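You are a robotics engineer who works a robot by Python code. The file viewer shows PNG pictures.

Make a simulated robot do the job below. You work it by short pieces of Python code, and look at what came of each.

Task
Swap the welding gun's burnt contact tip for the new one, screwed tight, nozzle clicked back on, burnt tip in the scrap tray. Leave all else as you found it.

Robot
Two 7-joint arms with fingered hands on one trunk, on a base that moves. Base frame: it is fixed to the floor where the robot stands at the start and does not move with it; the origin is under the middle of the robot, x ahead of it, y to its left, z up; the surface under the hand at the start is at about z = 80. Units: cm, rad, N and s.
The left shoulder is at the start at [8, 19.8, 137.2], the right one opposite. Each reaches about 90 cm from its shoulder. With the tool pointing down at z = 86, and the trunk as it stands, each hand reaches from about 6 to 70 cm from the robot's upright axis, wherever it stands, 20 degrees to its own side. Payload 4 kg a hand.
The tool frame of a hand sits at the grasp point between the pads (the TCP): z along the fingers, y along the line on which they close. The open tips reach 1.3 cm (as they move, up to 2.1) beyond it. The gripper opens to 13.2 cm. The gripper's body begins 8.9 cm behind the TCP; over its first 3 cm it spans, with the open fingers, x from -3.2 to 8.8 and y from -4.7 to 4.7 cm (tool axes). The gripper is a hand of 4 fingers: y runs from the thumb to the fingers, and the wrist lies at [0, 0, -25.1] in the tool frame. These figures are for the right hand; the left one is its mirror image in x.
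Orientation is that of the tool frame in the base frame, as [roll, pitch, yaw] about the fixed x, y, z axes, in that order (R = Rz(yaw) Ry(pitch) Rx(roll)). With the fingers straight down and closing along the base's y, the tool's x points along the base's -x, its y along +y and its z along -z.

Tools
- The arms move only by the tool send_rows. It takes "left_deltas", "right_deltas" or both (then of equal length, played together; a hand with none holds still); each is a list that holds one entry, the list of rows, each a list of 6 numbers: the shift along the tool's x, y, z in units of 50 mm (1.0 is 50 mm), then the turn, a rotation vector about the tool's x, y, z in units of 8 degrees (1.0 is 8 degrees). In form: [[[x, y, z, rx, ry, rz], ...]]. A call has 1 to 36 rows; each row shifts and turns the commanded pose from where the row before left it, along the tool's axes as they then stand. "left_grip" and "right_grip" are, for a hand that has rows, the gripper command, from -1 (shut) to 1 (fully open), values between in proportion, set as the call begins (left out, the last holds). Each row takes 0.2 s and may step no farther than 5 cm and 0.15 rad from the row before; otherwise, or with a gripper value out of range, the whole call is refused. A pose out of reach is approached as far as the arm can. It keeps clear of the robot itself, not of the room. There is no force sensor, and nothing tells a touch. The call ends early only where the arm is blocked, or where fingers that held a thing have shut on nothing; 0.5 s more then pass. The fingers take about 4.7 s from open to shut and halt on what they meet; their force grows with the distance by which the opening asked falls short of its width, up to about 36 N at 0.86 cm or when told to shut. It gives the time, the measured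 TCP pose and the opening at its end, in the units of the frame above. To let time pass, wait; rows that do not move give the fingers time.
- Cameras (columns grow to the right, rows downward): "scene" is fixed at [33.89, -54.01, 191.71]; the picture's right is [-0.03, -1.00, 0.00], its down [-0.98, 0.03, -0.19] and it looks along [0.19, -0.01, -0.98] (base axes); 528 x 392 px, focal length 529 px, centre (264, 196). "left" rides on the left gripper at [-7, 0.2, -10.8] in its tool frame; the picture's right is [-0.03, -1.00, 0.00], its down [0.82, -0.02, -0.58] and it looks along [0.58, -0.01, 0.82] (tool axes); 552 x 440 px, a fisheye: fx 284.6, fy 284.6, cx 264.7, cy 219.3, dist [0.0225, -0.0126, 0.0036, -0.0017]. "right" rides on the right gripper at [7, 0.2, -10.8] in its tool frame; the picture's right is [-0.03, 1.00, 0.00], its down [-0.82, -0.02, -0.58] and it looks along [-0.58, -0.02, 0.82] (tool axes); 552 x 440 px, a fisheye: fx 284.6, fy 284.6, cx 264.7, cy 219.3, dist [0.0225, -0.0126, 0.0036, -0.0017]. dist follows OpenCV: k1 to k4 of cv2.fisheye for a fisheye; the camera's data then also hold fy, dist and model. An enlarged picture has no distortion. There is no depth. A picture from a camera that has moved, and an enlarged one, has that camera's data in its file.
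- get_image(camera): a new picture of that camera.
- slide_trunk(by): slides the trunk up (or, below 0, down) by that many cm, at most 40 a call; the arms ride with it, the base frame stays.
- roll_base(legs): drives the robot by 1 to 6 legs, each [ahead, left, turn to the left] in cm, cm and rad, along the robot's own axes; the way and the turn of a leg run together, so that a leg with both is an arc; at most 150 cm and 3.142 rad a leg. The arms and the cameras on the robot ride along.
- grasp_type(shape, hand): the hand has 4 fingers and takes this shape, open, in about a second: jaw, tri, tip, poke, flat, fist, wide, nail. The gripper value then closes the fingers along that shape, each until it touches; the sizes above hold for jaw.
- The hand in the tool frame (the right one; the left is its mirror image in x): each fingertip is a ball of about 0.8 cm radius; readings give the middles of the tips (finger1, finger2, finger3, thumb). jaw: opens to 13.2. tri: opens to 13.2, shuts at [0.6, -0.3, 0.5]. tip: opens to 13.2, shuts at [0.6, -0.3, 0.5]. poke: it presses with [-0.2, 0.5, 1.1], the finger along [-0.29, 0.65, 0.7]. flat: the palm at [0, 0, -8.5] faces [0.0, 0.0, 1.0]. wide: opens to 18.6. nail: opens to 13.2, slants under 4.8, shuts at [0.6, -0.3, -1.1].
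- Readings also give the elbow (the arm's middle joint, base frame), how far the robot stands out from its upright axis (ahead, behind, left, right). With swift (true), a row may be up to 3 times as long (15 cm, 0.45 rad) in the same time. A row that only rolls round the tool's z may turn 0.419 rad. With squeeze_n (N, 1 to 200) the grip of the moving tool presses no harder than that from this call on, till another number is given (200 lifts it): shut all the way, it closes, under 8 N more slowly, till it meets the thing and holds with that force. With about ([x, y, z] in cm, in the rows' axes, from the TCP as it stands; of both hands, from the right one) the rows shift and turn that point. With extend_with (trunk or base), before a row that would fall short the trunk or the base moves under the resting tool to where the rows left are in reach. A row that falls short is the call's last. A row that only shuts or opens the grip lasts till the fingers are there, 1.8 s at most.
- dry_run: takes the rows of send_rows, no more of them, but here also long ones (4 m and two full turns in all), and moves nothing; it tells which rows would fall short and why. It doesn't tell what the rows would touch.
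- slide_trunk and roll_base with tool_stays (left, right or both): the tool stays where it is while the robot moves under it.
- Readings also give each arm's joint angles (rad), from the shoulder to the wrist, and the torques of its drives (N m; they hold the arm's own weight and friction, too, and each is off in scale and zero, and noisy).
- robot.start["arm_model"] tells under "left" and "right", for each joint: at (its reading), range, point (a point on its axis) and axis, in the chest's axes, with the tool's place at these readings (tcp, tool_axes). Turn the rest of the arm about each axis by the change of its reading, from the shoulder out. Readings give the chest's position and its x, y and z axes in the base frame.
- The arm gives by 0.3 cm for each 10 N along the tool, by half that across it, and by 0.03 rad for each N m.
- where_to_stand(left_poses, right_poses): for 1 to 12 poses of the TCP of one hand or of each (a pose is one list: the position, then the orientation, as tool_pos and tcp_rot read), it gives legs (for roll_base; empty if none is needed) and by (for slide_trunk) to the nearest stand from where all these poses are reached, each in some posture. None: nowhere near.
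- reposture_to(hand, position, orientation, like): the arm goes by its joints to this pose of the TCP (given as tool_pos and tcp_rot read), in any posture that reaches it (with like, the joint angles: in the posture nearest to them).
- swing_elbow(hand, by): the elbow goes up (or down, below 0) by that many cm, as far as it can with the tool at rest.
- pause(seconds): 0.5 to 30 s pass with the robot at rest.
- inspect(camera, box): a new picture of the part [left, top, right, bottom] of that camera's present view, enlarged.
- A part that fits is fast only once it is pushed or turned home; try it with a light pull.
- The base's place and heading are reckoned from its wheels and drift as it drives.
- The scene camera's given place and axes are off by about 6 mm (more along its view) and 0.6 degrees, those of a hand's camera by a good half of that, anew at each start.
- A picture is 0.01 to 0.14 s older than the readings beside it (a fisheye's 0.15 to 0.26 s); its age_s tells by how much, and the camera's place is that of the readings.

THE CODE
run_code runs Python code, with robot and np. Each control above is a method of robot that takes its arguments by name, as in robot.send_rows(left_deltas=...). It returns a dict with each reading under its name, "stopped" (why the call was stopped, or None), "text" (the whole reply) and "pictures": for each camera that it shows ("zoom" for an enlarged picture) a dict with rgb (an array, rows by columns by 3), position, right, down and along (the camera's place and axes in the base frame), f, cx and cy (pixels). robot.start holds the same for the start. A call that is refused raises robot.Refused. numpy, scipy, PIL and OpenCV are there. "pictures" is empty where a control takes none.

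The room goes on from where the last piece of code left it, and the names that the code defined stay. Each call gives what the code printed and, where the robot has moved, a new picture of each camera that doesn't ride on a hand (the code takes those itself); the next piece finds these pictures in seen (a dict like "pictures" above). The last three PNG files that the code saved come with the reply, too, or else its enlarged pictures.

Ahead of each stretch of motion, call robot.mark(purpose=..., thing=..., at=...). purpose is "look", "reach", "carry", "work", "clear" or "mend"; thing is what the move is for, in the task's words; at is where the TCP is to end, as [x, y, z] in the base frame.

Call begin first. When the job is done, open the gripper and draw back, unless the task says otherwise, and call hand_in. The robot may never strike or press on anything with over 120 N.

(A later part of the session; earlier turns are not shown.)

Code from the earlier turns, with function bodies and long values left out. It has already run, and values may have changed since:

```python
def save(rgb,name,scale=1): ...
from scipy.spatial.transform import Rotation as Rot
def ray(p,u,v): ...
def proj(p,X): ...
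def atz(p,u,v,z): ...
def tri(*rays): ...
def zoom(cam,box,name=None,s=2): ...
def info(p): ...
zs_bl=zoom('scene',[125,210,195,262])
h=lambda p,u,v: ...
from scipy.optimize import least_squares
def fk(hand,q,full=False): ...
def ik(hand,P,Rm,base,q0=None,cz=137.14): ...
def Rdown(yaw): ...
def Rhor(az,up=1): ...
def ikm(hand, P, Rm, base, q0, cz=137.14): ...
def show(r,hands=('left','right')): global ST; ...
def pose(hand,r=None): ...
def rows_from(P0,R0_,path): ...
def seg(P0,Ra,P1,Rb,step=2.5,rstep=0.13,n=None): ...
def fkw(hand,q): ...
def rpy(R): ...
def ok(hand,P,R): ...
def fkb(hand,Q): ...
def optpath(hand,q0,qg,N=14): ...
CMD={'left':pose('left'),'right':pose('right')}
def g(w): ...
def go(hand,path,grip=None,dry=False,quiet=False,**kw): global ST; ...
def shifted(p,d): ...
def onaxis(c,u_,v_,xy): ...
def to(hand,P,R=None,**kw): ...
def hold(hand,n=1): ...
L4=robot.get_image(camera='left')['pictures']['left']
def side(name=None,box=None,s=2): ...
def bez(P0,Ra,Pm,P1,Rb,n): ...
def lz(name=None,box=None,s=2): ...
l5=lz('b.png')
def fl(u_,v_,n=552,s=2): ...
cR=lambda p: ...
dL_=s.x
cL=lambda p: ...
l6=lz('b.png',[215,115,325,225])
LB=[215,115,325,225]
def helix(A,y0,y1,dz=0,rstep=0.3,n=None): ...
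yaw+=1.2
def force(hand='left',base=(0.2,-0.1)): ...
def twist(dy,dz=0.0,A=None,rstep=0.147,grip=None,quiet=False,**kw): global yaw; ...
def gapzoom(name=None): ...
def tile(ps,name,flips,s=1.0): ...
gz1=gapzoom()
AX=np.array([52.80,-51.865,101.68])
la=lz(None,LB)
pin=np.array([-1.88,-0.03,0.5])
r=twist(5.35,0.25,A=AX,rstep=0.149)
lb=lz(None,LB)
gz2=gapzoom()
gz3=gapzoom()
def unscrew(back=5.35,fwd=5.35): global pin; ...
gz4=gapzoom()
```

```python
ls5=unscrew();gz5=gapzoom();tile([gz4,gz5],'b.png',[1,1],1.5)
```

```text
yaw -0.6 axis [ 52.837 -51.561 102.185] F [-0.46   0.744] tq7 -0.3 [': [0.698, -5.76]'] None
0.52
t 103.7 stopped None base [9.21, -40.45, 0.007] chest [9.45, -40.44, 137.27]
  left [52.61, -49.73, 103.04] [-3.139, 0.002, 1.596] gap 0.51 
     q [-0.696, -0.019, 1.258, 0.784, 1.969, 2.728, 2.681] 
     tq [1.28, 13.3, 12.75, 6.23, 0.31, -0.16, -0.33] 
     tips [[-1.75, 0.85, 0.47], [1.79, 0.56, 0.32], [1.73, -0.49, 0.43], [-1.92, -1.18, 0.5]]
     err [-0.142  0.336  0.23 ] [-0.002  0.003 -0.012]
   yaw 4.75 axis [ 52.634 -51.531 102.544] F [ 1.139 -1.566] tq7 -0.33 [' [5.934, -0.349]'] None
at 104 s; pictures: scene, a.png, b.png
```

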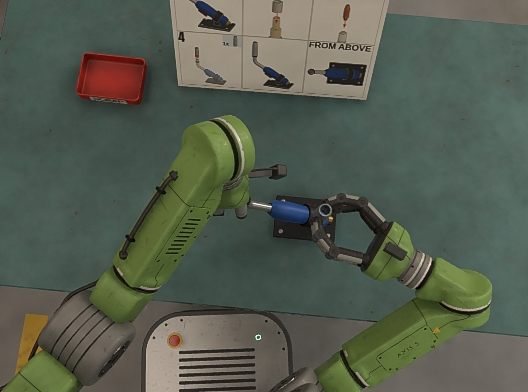

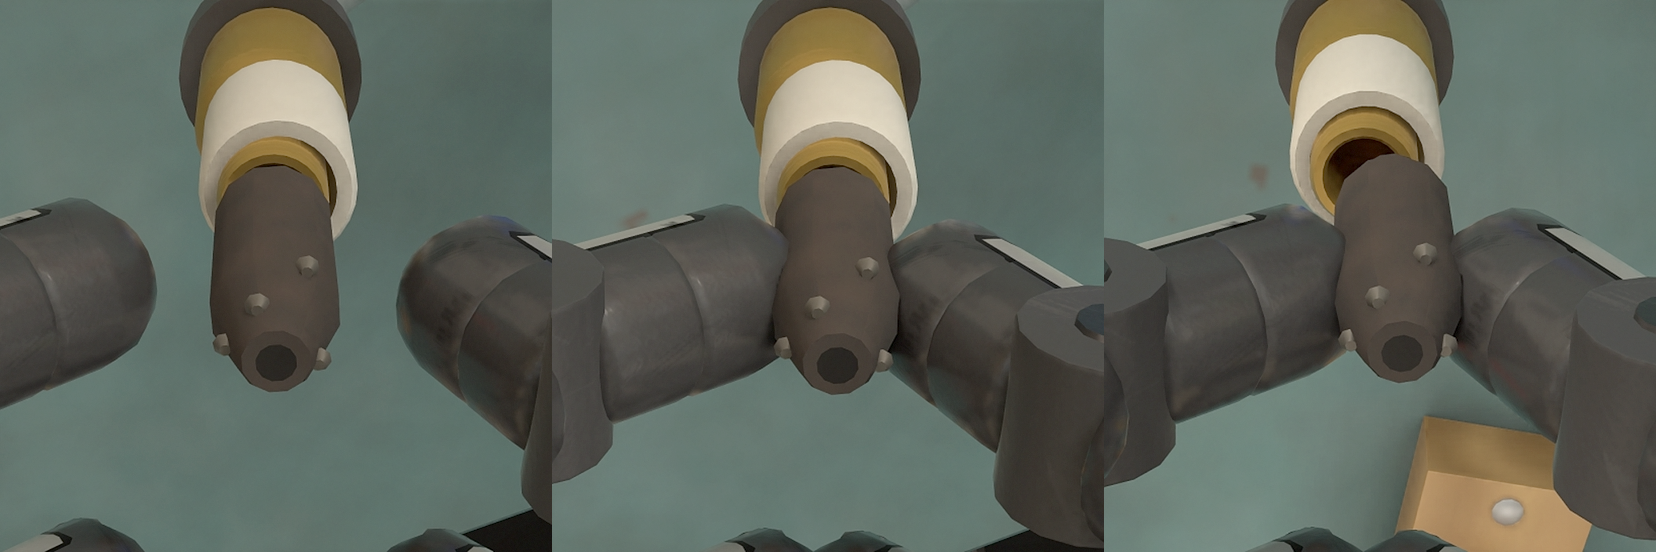

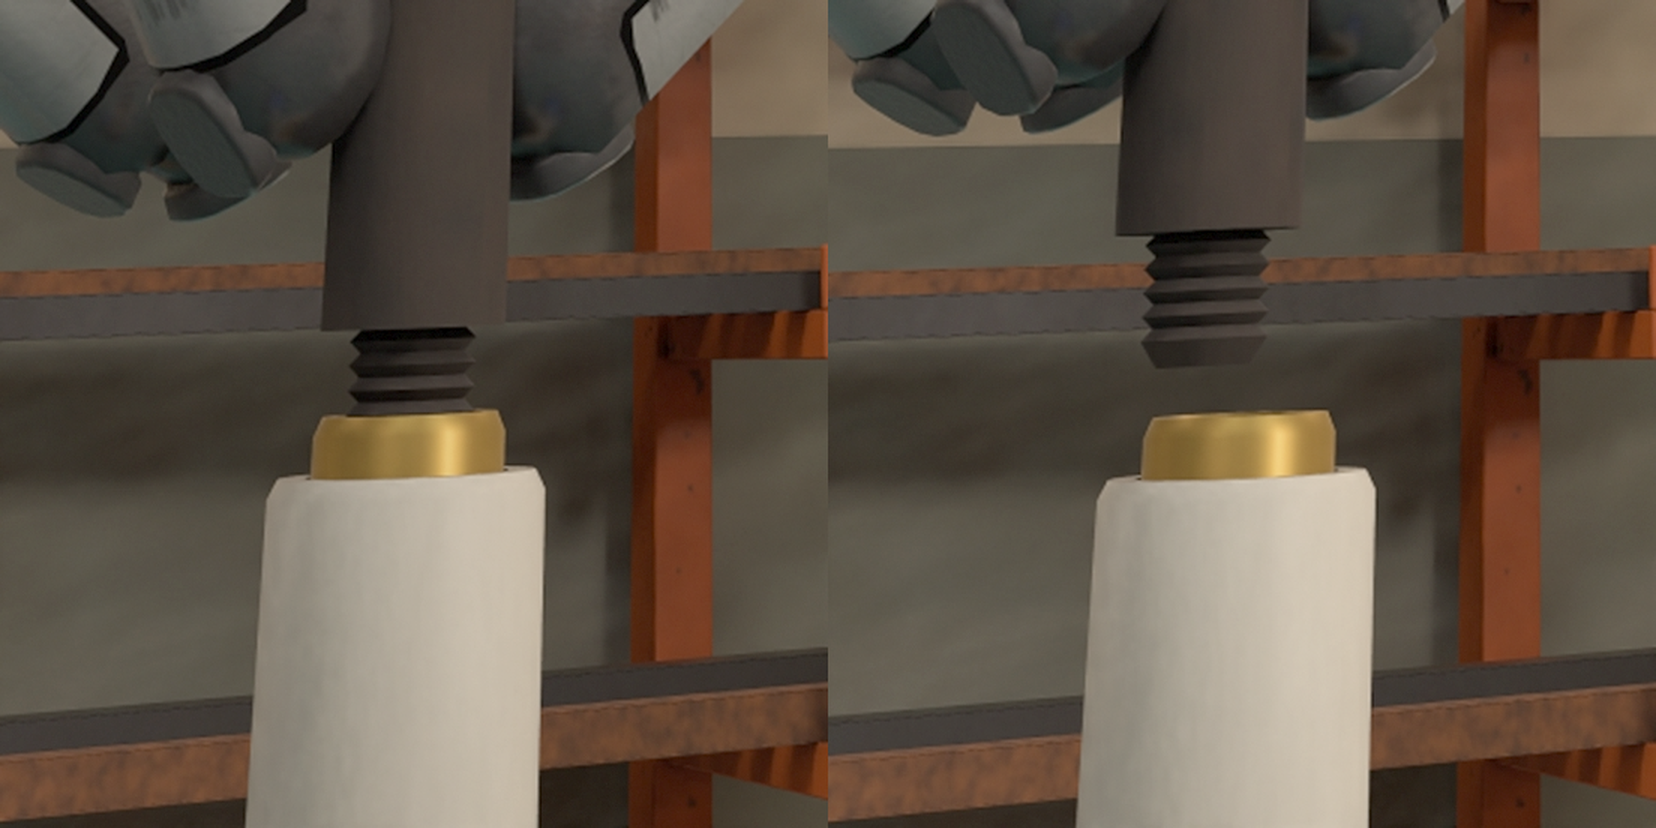

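```python
lfree=lz(None,LB);Pfree=pose('left');gzfree=gz5
zt=zoom('scene',[60,40,160,115])
off2=np.array([48.28,-32.96,86.6])-atz(zs_bl,425/2,371/2,86.6);print(off2)
cs=[atz(zt,*uv,83)+off2 for uv in [(122,65),(449,100),(412,320),(85,280)]];print(np.array(cs),np.mean(cs,0))
TR=np.mean(cs,0)
CMD['left']=(pose('left')[0],Rdown(yaw))
def spline(hand,pts,R1,n,r0=0.0,r1=1.0):
    P0,Ra=CMD[hand];C=np.array([P0]+[np.array(p,float) for p in pts]);k=len(C)-1
    from math import comb
    rv=Rot.from_matrix(Ra.T@R1).as_rotvec();out=[]
    for t in np.linspace(0,1,n+1)[1:]:
        P=sum(comb(k,i)*t**i*(1-t)**(k-i)*C[i] for i in range(k+1));s=np.clip((t-r0)/(r1-r0),0,1)
        out.append((P,Ra@Rot.from_rotvec(rv*s).as_matrix()))
    return out
for tilt in [0.2,0.3,0.4]:
    Rt=Rot.from_euler('y',-tilt).as_matrix()@Rdown(np.pi-0.1)
    Pt=np.array([TR[0]-1.5,TR[1],82.8])-Rt@pin
    path=spline('left',[CMD['left'][0]+[0,0,5],Pt+[-6,-6,20],Pt+[0,0,7],Pt],Rt,20,0.1,0.8)
    print(tilt,Pt);go('left',path,dry=True)
```

```text
[ 1.073 -0.608  0.   ]
[[ 89.714 -16.489  83.   ]
 [ 87.646 -30.309  83.   ]
 [ 77.908 -28.853  83.   ]
 [ 80.138 -15.244  83.   ]] [ 83.852 -22.724  83.   ]
0.2 [ 84.006 -22.923  83.645]
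left hand would fall short: row 17, 18, 19, 20 (row 17: the arm is stretched; short by 1.6 cm and 0.0 rad; the last pose is in reach with the trunk moved by -15.0 cm; with extend_with the robot looks for a place from which the rows are in reach)
left fingertips at the last pose, as now bent (base frame): [[82.7, -24.2, 82.8], [86.2, -24.2, 83.7], [86.3, -23.2, 83.7], [82.8, -22.1, 82.9]]
0.3 [ 83.913 -22.923  83.806]
left hand would fall short: row 19, 20 (row 19: joint 5 at its end (1 is at the shoulder); short by 1.8 cm and 0.0 rad; the last pose is in reach with the trunk moved by -5.0 cm; with extend_with the robot looks for a place from which the rows are in reach)
left fingertips at the last pose, as now bent (base frame): [[82.7, -24.2, 82.8], [86.1, -24.2, 84.0], [86.2, -23.2, 84.0], [82.8, -22.1, 82.8]]
0.4 [ 83.805 -22.923  83.957]
every row is in reach
left fingertips at the last pose, as now bent (base frame): [[82.7, -24.2, 82.8], [86.0, -24.2, 84.3], [86.1, -23.2, 84.4], [82.8, -22.1, 82.9]]
at 104 s; pictures: scene, 194_zoom.png, 195_zoom.png
```

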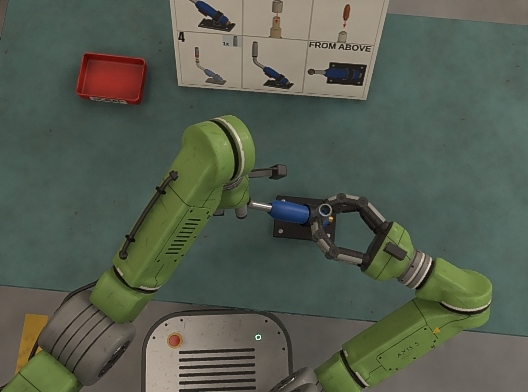

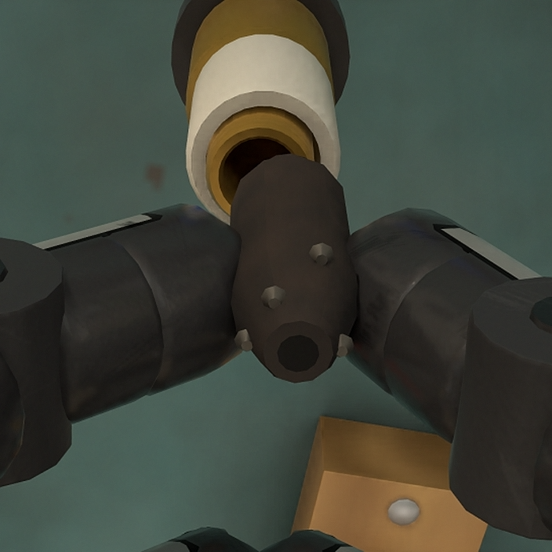

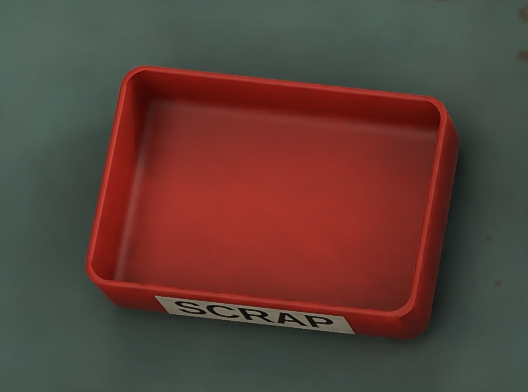

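```python
Rt=Rot.from_euler('y',-0.43).as_matrix()@Rdown(np.pi-0.1)
Pt=np.array([TR[0]-1.3,TR[1],82.9])-Rt@pin
path=spline('left',[CMD['left'][0]+[0,0,5],Pt+[-11,-2,19],Pt+[-0.5,0,8],Pt],Rt,22,0.08,0.8)
t=go('left',path,dry=True)
if t.startswith('every'):
    robot.mark(purpose='carry',thing='burnt contact tip',at=Pt.tolist())
    r=go('left',path)
    L6=robot.get_image(camera='left')['pictures']['left'];save(L6['rgb'],'a.png',2)
    zhole=zoom('scene',[220,176,270,213],'b.png')
```

```text
every row is in reach
left fingertips at the last pose, as now bent (base frame): [[82.9, -24.1, 82.9], [86.1, -24.1, 84.5], [86.2, -23.1, 84.5], [83.0, -22.0, 82.9]]
t 109.4 stopped None base [9.21, -40.45, 0.007] chest [9.65, -40.43, 137.26]
  left [84.37, -23.46, 84.08] [-3.094, -0.426, -0.122] gap 0.53 
     q [-0.058, 0.855, 0.073, 0.36, 2.852, 1.004, 1.251] 
     tq [1.11, 20.96, 12.36, 6.11, 0.19, -0.5, -0.28] 
     tips [[-1.75, 0.85, 0.47], [1.79, 0.56, 0.32], [1.73, -0.49, 0.43], [-1.79, -1.21, 0.53]]
     err [ 0.401 -0.537 -0.02 ] [ 0.002  0.002 -0.011]
at 109 s; pictures: scene, a.png, b.png
```

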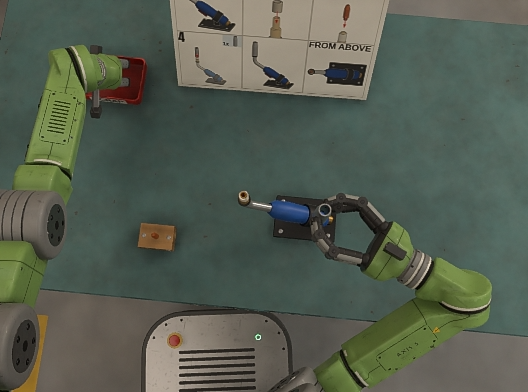

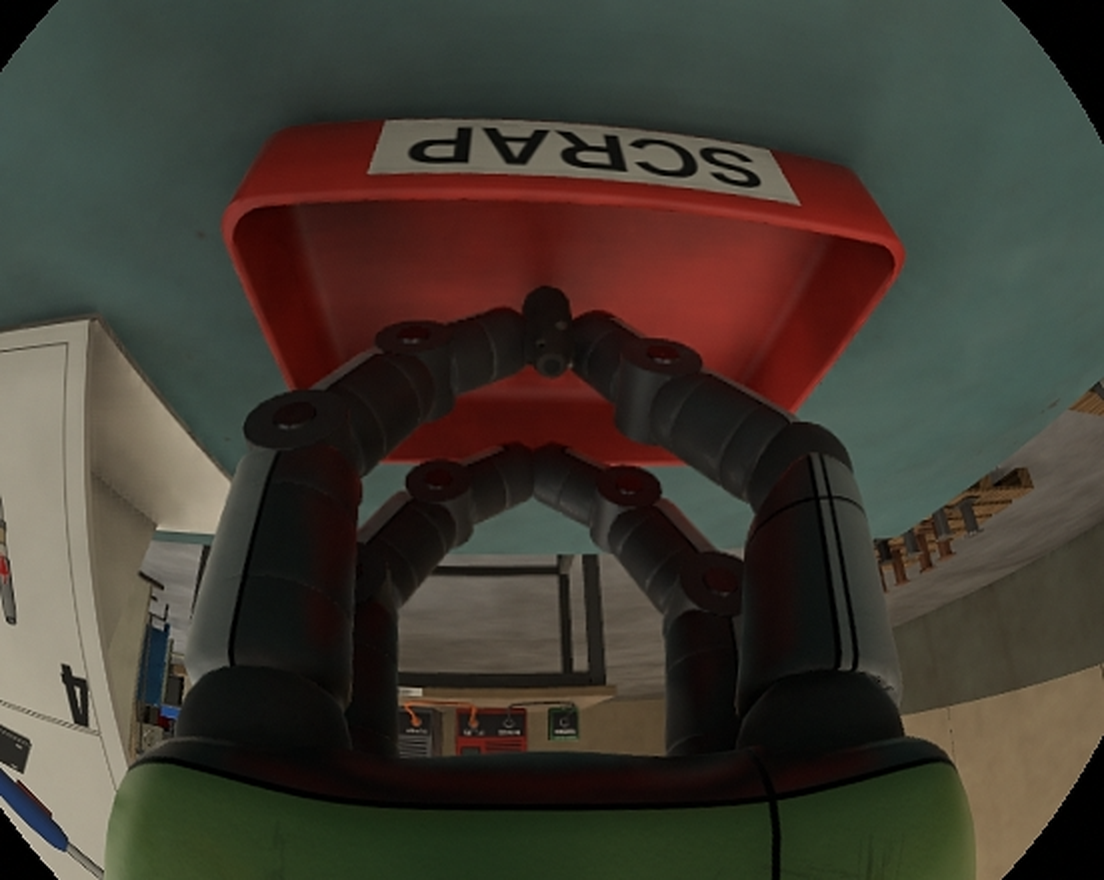

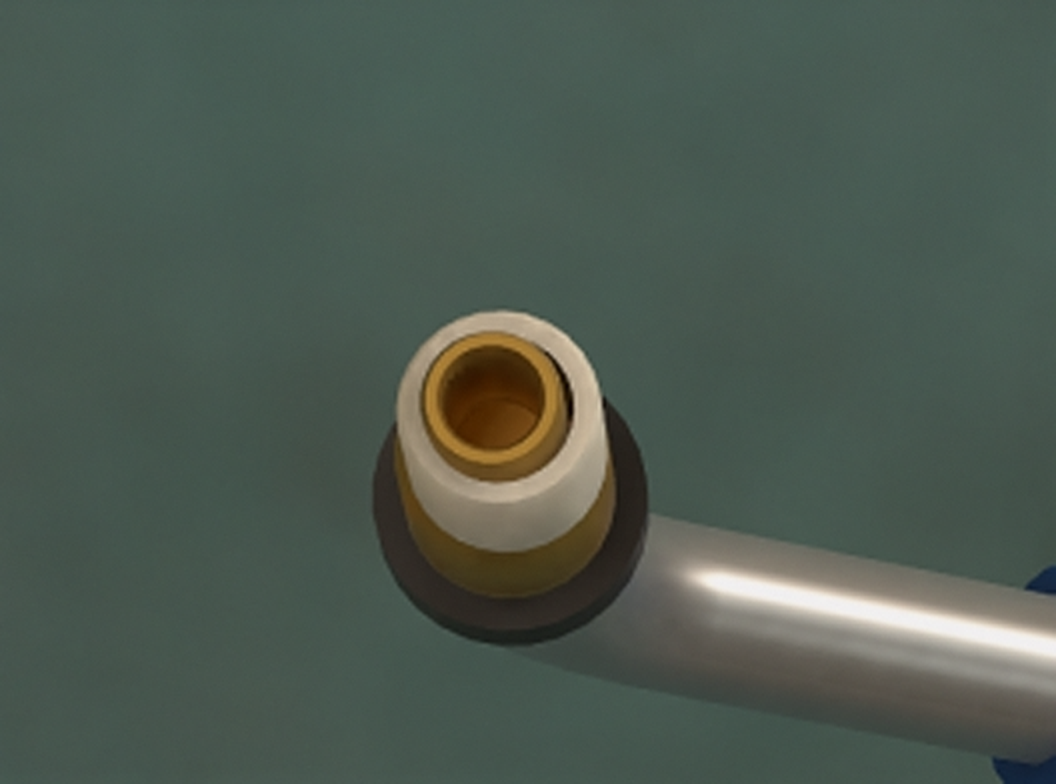

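```python
robot.mark(purpose='clear',thing='burnt contact tip',at=(Pt+[0,0,6]).tolist())
r=go('left',hold('left'),grip=g(2.3),quiet=True)
L7=robot.get_image(camera='left')['pictures']['left']
save(L7['rgb'],'a.png',1.5)
print(r['left_finger_gap'],r['stopped'])
```

```text
2.28 None
at 111 s; pictures: scene, a.png
```

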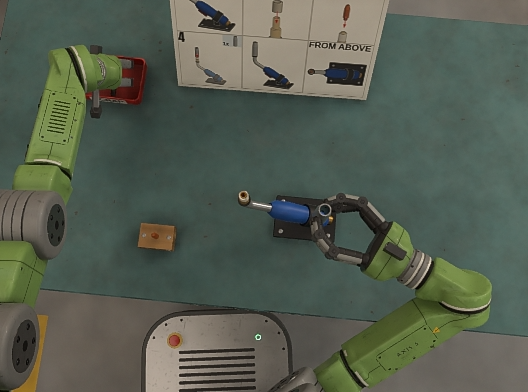

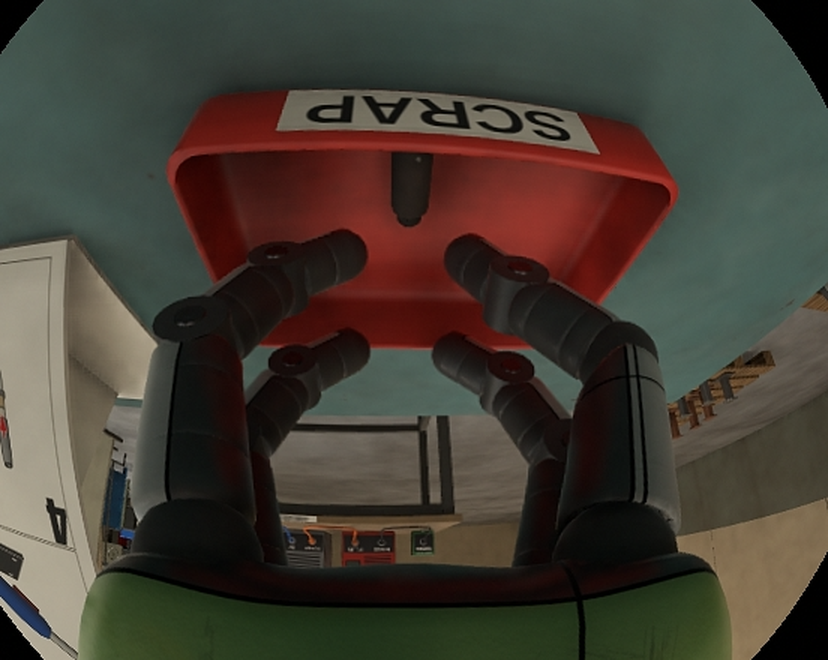

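```python
def sync(hand): CMD[hand]=pose(hand)
sync('left');pin=np.array([-1.8,0,0.5]);yaw=4.75
NT=np.array([48.5,-32.8,86.8]);Rl=Rdown(yaw);Ph=NT+[0,0,1.7]-Rl@pin
path=spline('left',[CMD['left'][0]+[-1,0,11],Ph+[12,3,7],Ph],Rl,20,0.15,0.92)
t=go('left',path,dry=True)
if t.startswith('every'):
    robot.mark(purpose='reach',thing='new contact tip',at=(Ph-[0,0,3.4]).tolist())
    r=go('left',path)
    L8=robot.get_image(camera='left')['pictures']['left']
    l10=lz('a.png',[200,95,345,240]);print(info(l10))
    zs10=zoom('scene',[110,200,190,260],'b.png')
```

```text
every row is in reach
left fingertips at the last pose, as now bent (base frame): [[50.4, -32.6, 88.5], [50.2, -29.0, 88.5], [46.4, -29.2, 88.5], [46.6, -32.8, 88.5]]
t 116.0 stopped None base [9.21, -40.45, 0.007] chest [9.56, -40.4, 137.3]
  left [48.47, -30.82, 89.02] [3.141, 0.002, 1.604] gap 2.3 
     q [-0.325, -0.504, 0.96, 1.398, 2.269, 2.349, 2.616] 
     tq [1.4, 7.04, 10.47, 5.98, 0.27, -0.1, -0.33] 
     tips [[-1.8, 1.93, 0.5], [1.75, 1.99, 0.53], [1.8, -1.91, 0.49], [-1.81, -1.93, 0.5]]
     err [0.038 0.181 0.02 ] [-0.002 -0.001 -0.004]
{'position': array([ 48.95, -37.8 ,  99.87]), 'right': array([-0.998, -0.06 , -0.002]), 'down': array([-0.05 ,  0.816,  0.576]), 'along': array([-0.033,  0.576, -0.817]), 'f': 994.5, 'cx': 244.9, 'cy': 476.3, 'age_s': 0.19}
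at 116 s; pictures: scene, a.png, b.png
```

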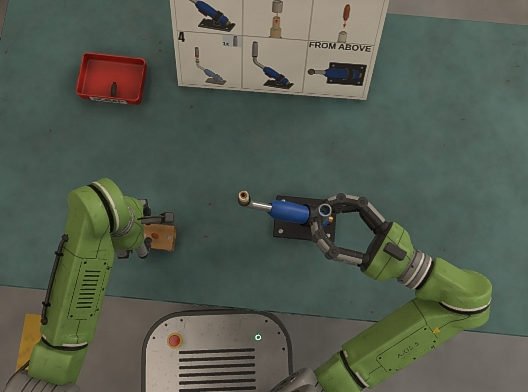

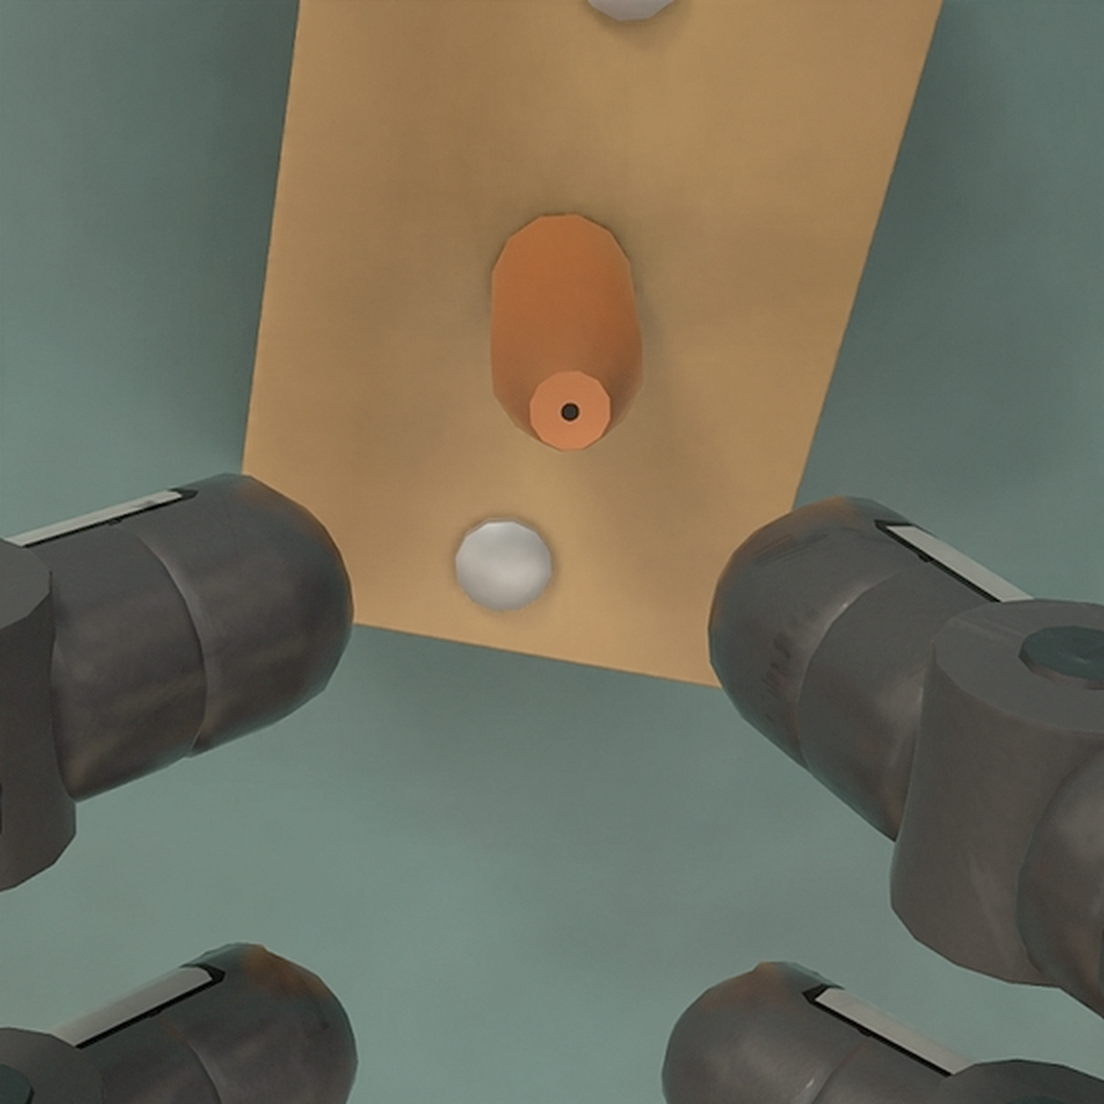

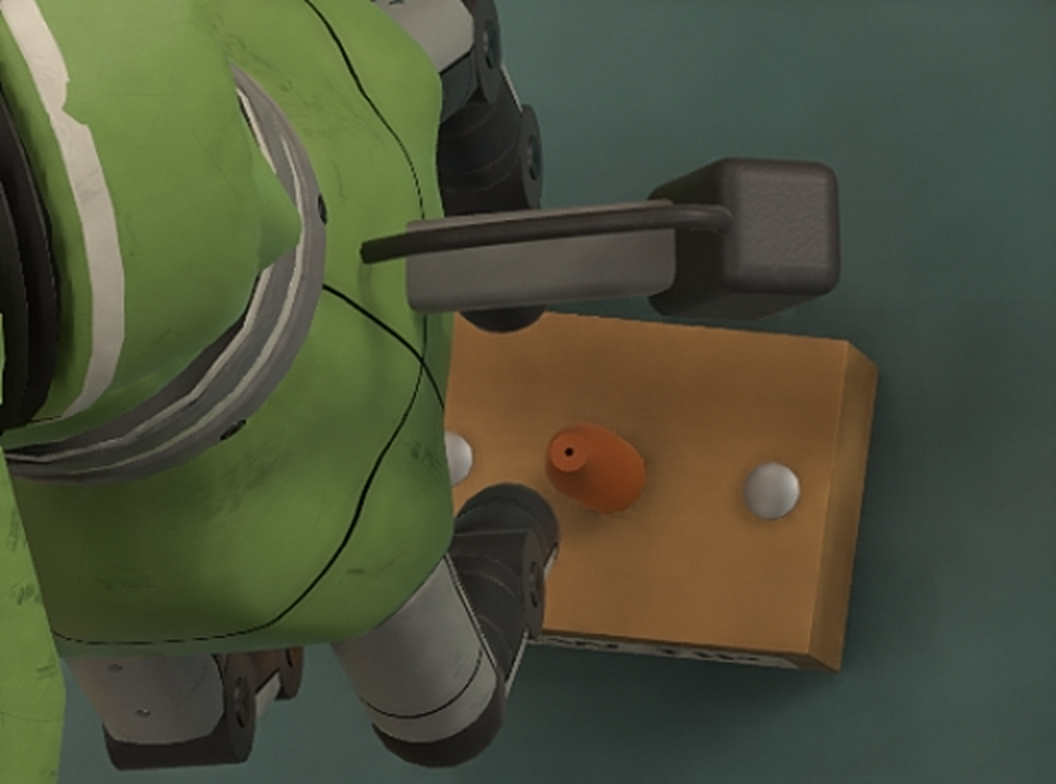

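```python
P,R=pose('left')
mid=P+R@pin
offs=mid-(atz(zs10,505/2,536/2,mid[2])+atz(zs10,507/2,279/2,mid[2]))/2;print(offs)
ra=h(cL(l10),570,412);rb=h(shifted(zs10,offs),569,452);rc=h(shifted(L4,Rdown(0)@dL_),719.5,370.5)
for rr in [(ra,rb),(ra,rc),(ra,rb,rc)]:
    X,e=tri(*rr);print(X,e,R.T@(X-P))
NTt=R.T@(X-P)
# reference: the burnt tip's top in the tool frame at the earlier grips
c=shifted(l6,Rdown(-0.7)@dL_)
def toolpt(u_,v_,z):
    o,d=ray(c,u_,v_);Rr=Rot.from_euler('xyz',[-3.142,0.002,2.445]).as_matrix();o=Rr.T@(o-np.array([51.49,-50.7,102.23]));d=Rr.T@d;return o+d*(z-o[2])/d[2]
print(toolpt(276,389,-1.27),toolpt(277,369,-1.2),toolpt(283,354,-1.1))
```

```text
[ 0.852 -0.826  0.   ]
[ 48.215 -32.942  85.75 ] [np.float64(0.06843394288011734), np.float64(0.06843394288010668)] [-2.106 -0.327  3.274]
[ 48.257 -33.028  86.198] [np.float64(0.03096750023521835), np.float64(0.03096750023520409)] [-2.194 -0.287  2.826]
[ 48.197 -33.044  86.107] [np.float64(0.08665815497342344), np.float64(0.07473861756775808), np.float64(0.01551293116513988)] [-2.208 -0.349  2.917]
[-1.878  0.152 -1.27 ] [-2.027  0.147 -1.2  ] [-2.113  0.099 -1.1  ]
at 116 s; pictures: none, as the robot has not moved
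```

```python
# fixed left camera model in the tool frame, fitted to the fingertips
def incam(p,hand):
    q=dict(p);q.update(CAMT[hand]);return q
P,R=pose('left');A1=R.T@np.c_[l10['right'],l10['down'],l10['along']]
Rr=Rot.from_euler('xyz',[-3.142,0.002,2.445]).as_matrix();A2=Rr.T@np.c_[l6['right'],l6['down'],l6['along']]
A3=Pfree[1].T@np.c_[lfree['right'],lfree['down'],lfree['along']]
A=Rot.from_matrix([A1,A2,A3]).mean().as_matrix();print(A)
CAMT={'left':dict(position=np.array([-7,.2,-10.8]),right=A[:,0],down=A[:,1],along=A[:,2])}
data=[(l5,[[196,482],[221,941],[799,960],[877,510]],2.1),(l10,[[225,602],[246,1056],[775,1074],[837,626]],1.93)]
def res(d):
    out=[]
    for p,ob,w in data:
        for X,o in zip([[-1.8,w,.5],[1.8,w,.5],[1.8,-w,.5],[-1.8,-w,.5]],ob): out+=list((proj(shifted(incam(p,'left'),d),X)-np.array(o)/2)/2)
    for X,o in zip([[-1.8,1.84,.5],[-1.8,-1.84,.5]],[(165,574),(948,601)]): out+=list((proj(shifted(incam(l6,'left'),d),X)-np.array(o)/2)/2.6)
    return np.r_[out,d/.35]
s=least_squares(res,np.zeros(3));print(s.x,s.fun);CAMT['left']['position']=CAMT['left']['position']+s.x
TP=lambda p,u_,v_,z: atz(incam(p,'left'),u_,v_,z)
print(TP(l6,276,389,-1.27),TP(l6,277,369,-1.2),TP(l6,283,354,-1.1))
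NTt=TP(l10,285,206,2.9);print(NTt)
sync('left');Pc,Rc=CMD['left'];Xw=Pc+Rc@NTt
Pg=Xw-[0,0,1.7]-Rl@pin
robot.mark(purpose='reach',thing='new contact tip',at=Pg.tolist())
r=go('left',bez(Pc,Rc,Pg+[0,0,2.8],Pg,Rl,5))
l11=lz('a.png',LB);zs11=zoom('scene',[120,210,190,262],'b.png')
```

```text
[[-0.024  0.816  0.578]
 [-1.    -0.02  -0.013]
 [ 0.001 -0.578  0.816]]
[-0.287  0.188 -0.131] [-0.704  1.504  0.638  1.091  1.4   -0.832 -1.535 -1.694 -0.081  1.343
  1.179  0.465  0.474 -1.476  0.34  -1.214 -1.624  1.194  0.464 -0.572
 -0.82   0.539 -0.375]
[-1.803  0.039 -1.27 ] [-1.951  0.035 -1.2  ] [-2.037 -0.013 -1.1  ]
[-2.235 -0.294  2.9  ]
t 117.4 stopped None base [9.21, -40.45, 0.007] chest [9.59, -40.4, 137.3]
  left [48.02, -31.48, 84.87] [-3.139, -0.002, 1.613] gap 2.3 
     q [-0.346, -0.449, 0.817, 1.391, 2.367, 2.197, 2.745] 
     tq [1.41, 6.16, 10.25, 6.54, 0.27, -0.14, -0.26] 
     tips [[-1.8, 1.93, 0.5], [1.75, 1.99, 0.53], [1.8, -1.91, 0.49], [-1.81, -1.93, 0.5]]
     err [-0.164 -0.21  -0.054] [0.002 0.003 0.005]
at 117 s; pictures: scene, a.png, b.png
```

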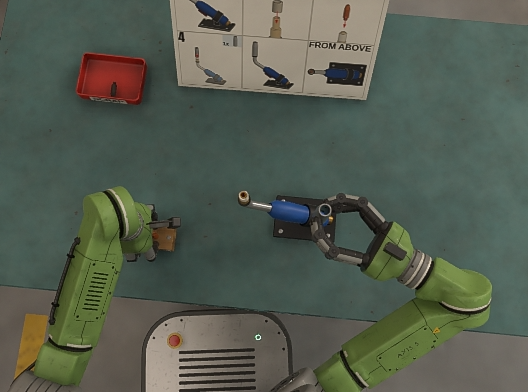

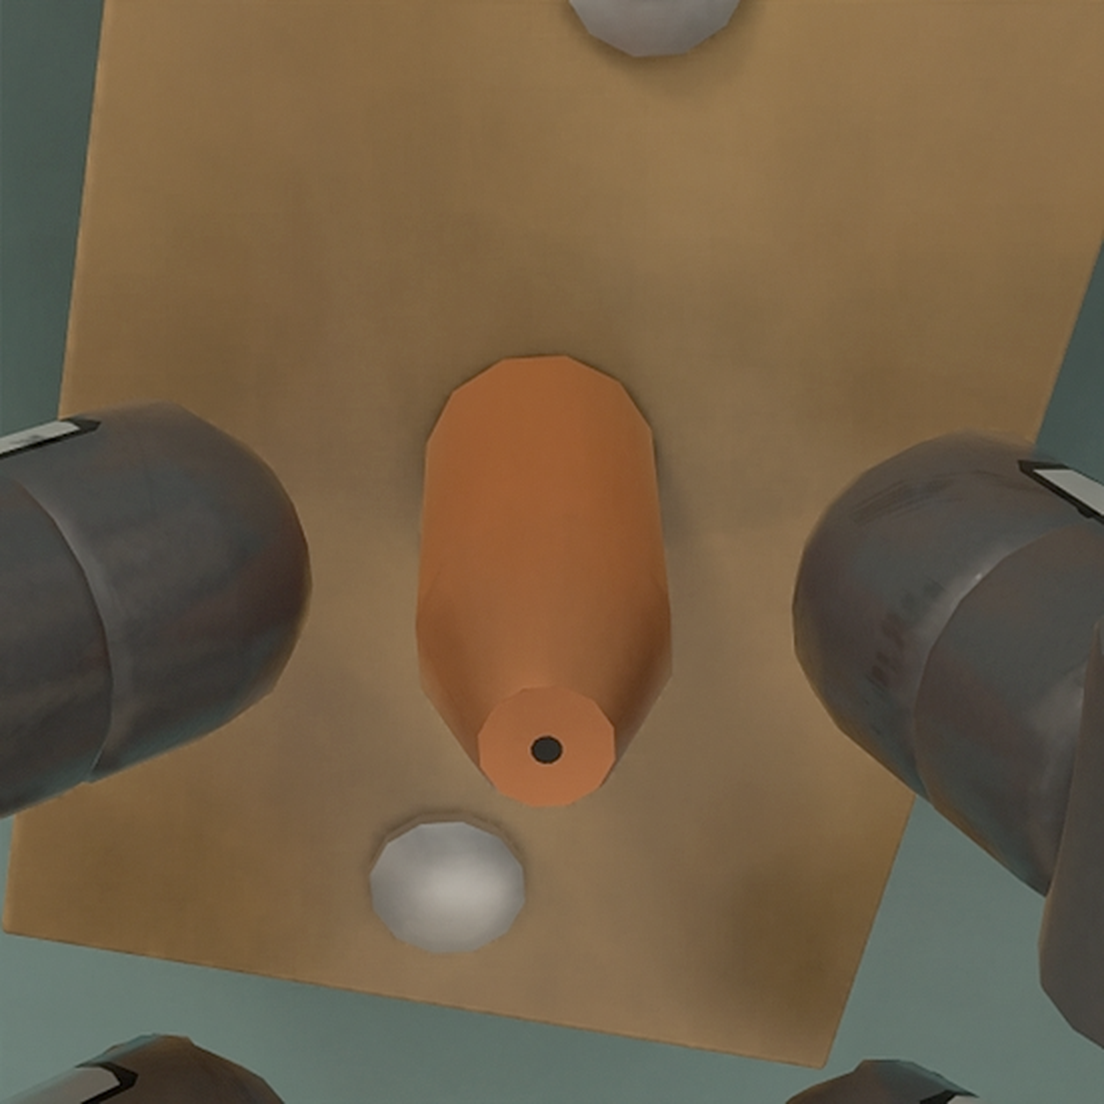

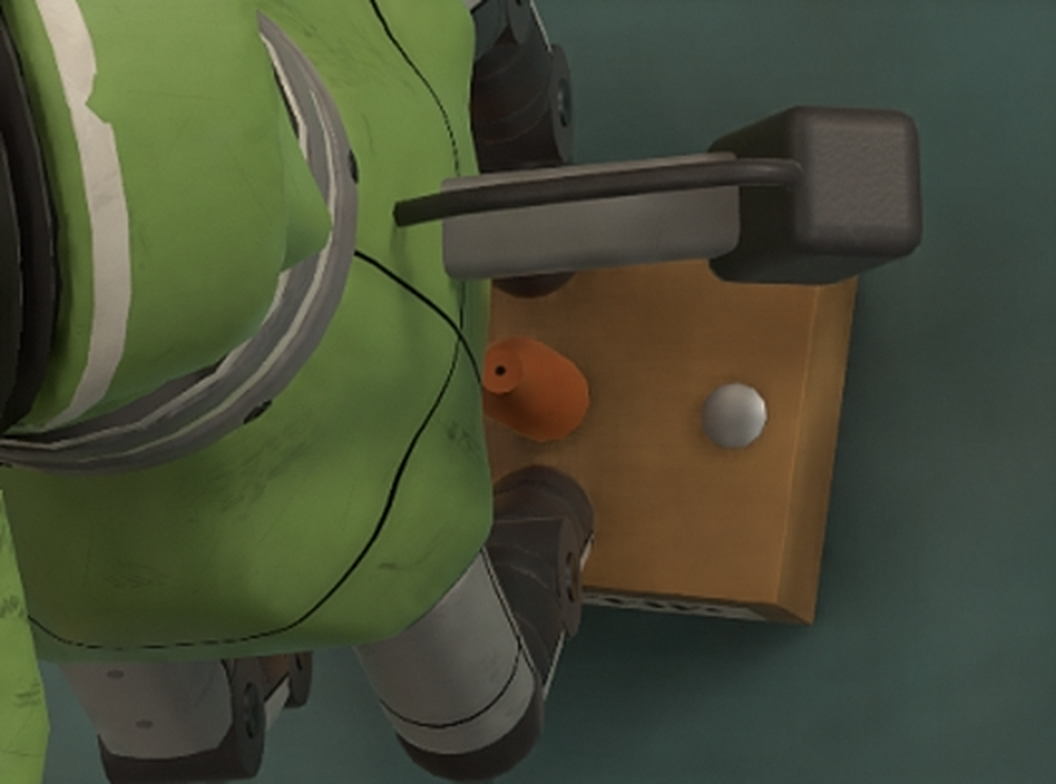

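```python
sync('left');CMD['left']=(CMD['left'][0],Rl)
r=go('left',hold('left'),grip=-1)
l12=lz(None,LB)
robot.mark(purpose='carry',thing='new contact tip',at=[52.75,-49.9,103.3])
r=go('left',to('left',CMD['left'][0]+[0,0,1.6],step=0.4))
l13=lz(None,LB);tile([l11,l12,l13],'a.png',[0,0,0])
```

```text
t 119.2 stopped None base [9.21, -40.45, 0.007] chest [9.58, -40.41, 137.3]
  left [47.99, -31.46, 84.88] [-3.139, -0.002, 1.613] gap 0.52 
     q [-0.344, -0.45, 0.817, 1.393, 2.367, 2.196, 2.745] 
     tq [1.1, 7.09, 10.68, 6.54, 0.16, -0.14, -0.28] 
     tips [[-1.82, 1.17, 0.43], [1.83, 0.43, 0.25], [1.82, -0.54, 0.25], [-1.78, -0.97, 0.39]]
     err [-0.03  0.02  0.01] [0.002 0.003 0.005]
t 120.3 stopped None base [9.21, -40.45, 0.007] chest [9.59, -40.41, 137.3]
  left [48.24, -31.31, 86.47] [-3.141, 0.0, 1.613] gap 0.52 
     q [-0.344, -0.469, 0.862, 1.407, 2.327, 2.258, 2.704] 
     tq [1.15, 6.4, 10.26, 5.88, 0.17, 0.02, -0.31] 
     tips [[-1.82, 1.17, 0.43], [1.83, 0.43, 0.25], [1.82, -0.54, 0.25], [-1.78, -0.97, 0.39]]
     err [0.22 0.17 0.  ] [-0.     0.001  0.005]
at 120 s; pictures: scene, a.png
```

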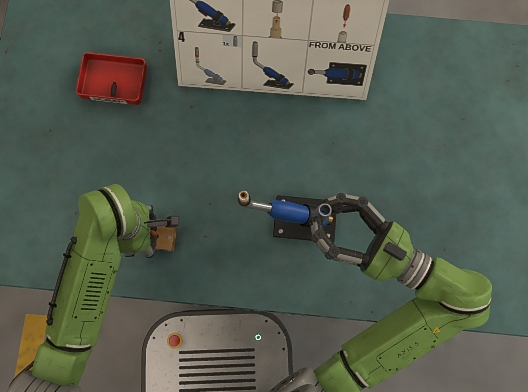

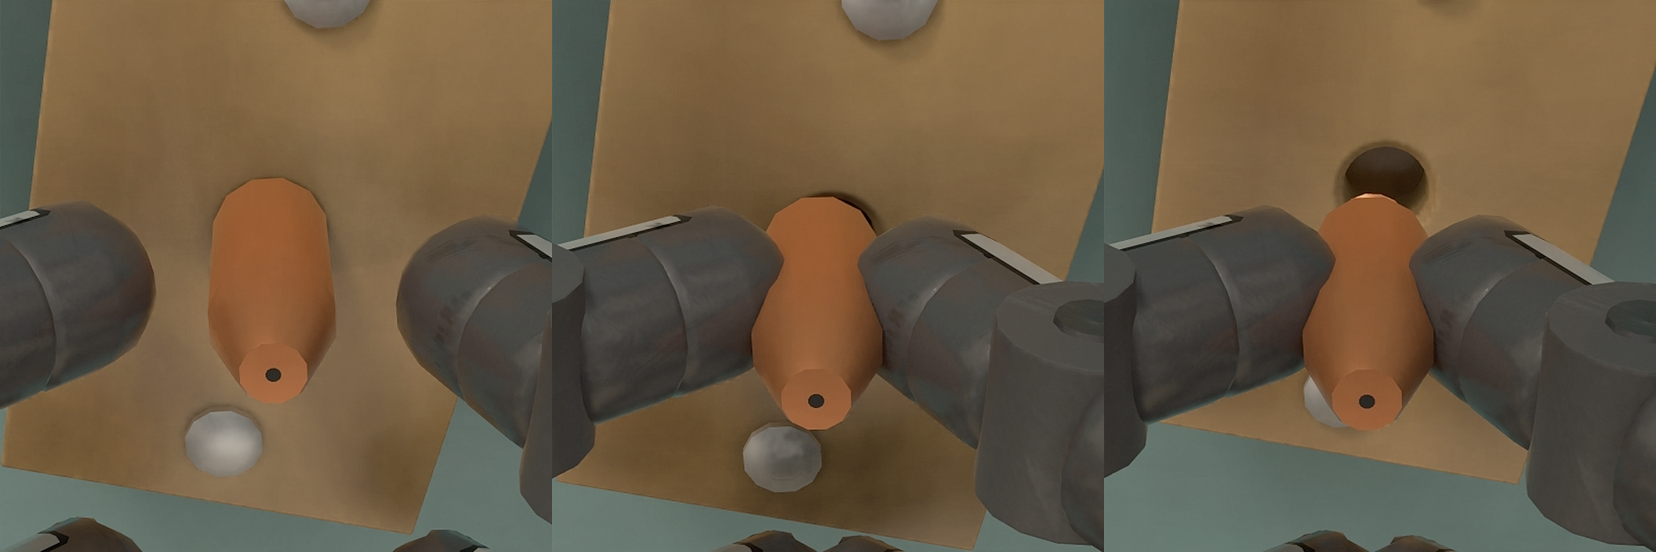

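```python
sync('left');pin=np.array([-1.68,0.1,0.5])
Ph=np.array([52.78,-51.8,102.95])-Rl@pin
path=spline('left',[CMD['left'][0]+[0,0,13],Ph+[-1,7,4],Ph],Rl,16)
t=go('left',path,dry=True)
if t.startswith('every'):
    r=go('left',path)
    l14=lz('a.png',LB);sd14=side('b.png');gz14=gapzoom('c.png')
```

```text
every row is in reach
left fingertips at the last pose, as now bent (base frame): [[53.6, -51.9, 103.1], [52.8, -48.4, 103.2], [51.9, -48.4, 103.2], [51.6, -52.0, 103.1]]
t 124.0 stopped None base [9.21, -40.45, 0.007] chest [9.54, -40.53, 137.47]
  left [52.56, -50.27, 103.57] [3.138, 0.001, 1.606] gap 0.52 
     q [-0.709, 0.005, 1.21, 0.827, 1.925, 2.775, 2.658] 
     tq [1.42, 13.56, 13.1, 5.94, 0.3, -0.14, -0.24] 
     tips [[-1.82, 1.17, 0.43], [1.83, 0.43, 0.25], [1.82, -0.54, 0.25], [-1.78, -0.97, 0.39]]
     err [-0.057 -0.145  0.12 ] [-0.001 -0.004 -0.002]
at 124 s; pictures: scene, a.png, b.png, c.png
```

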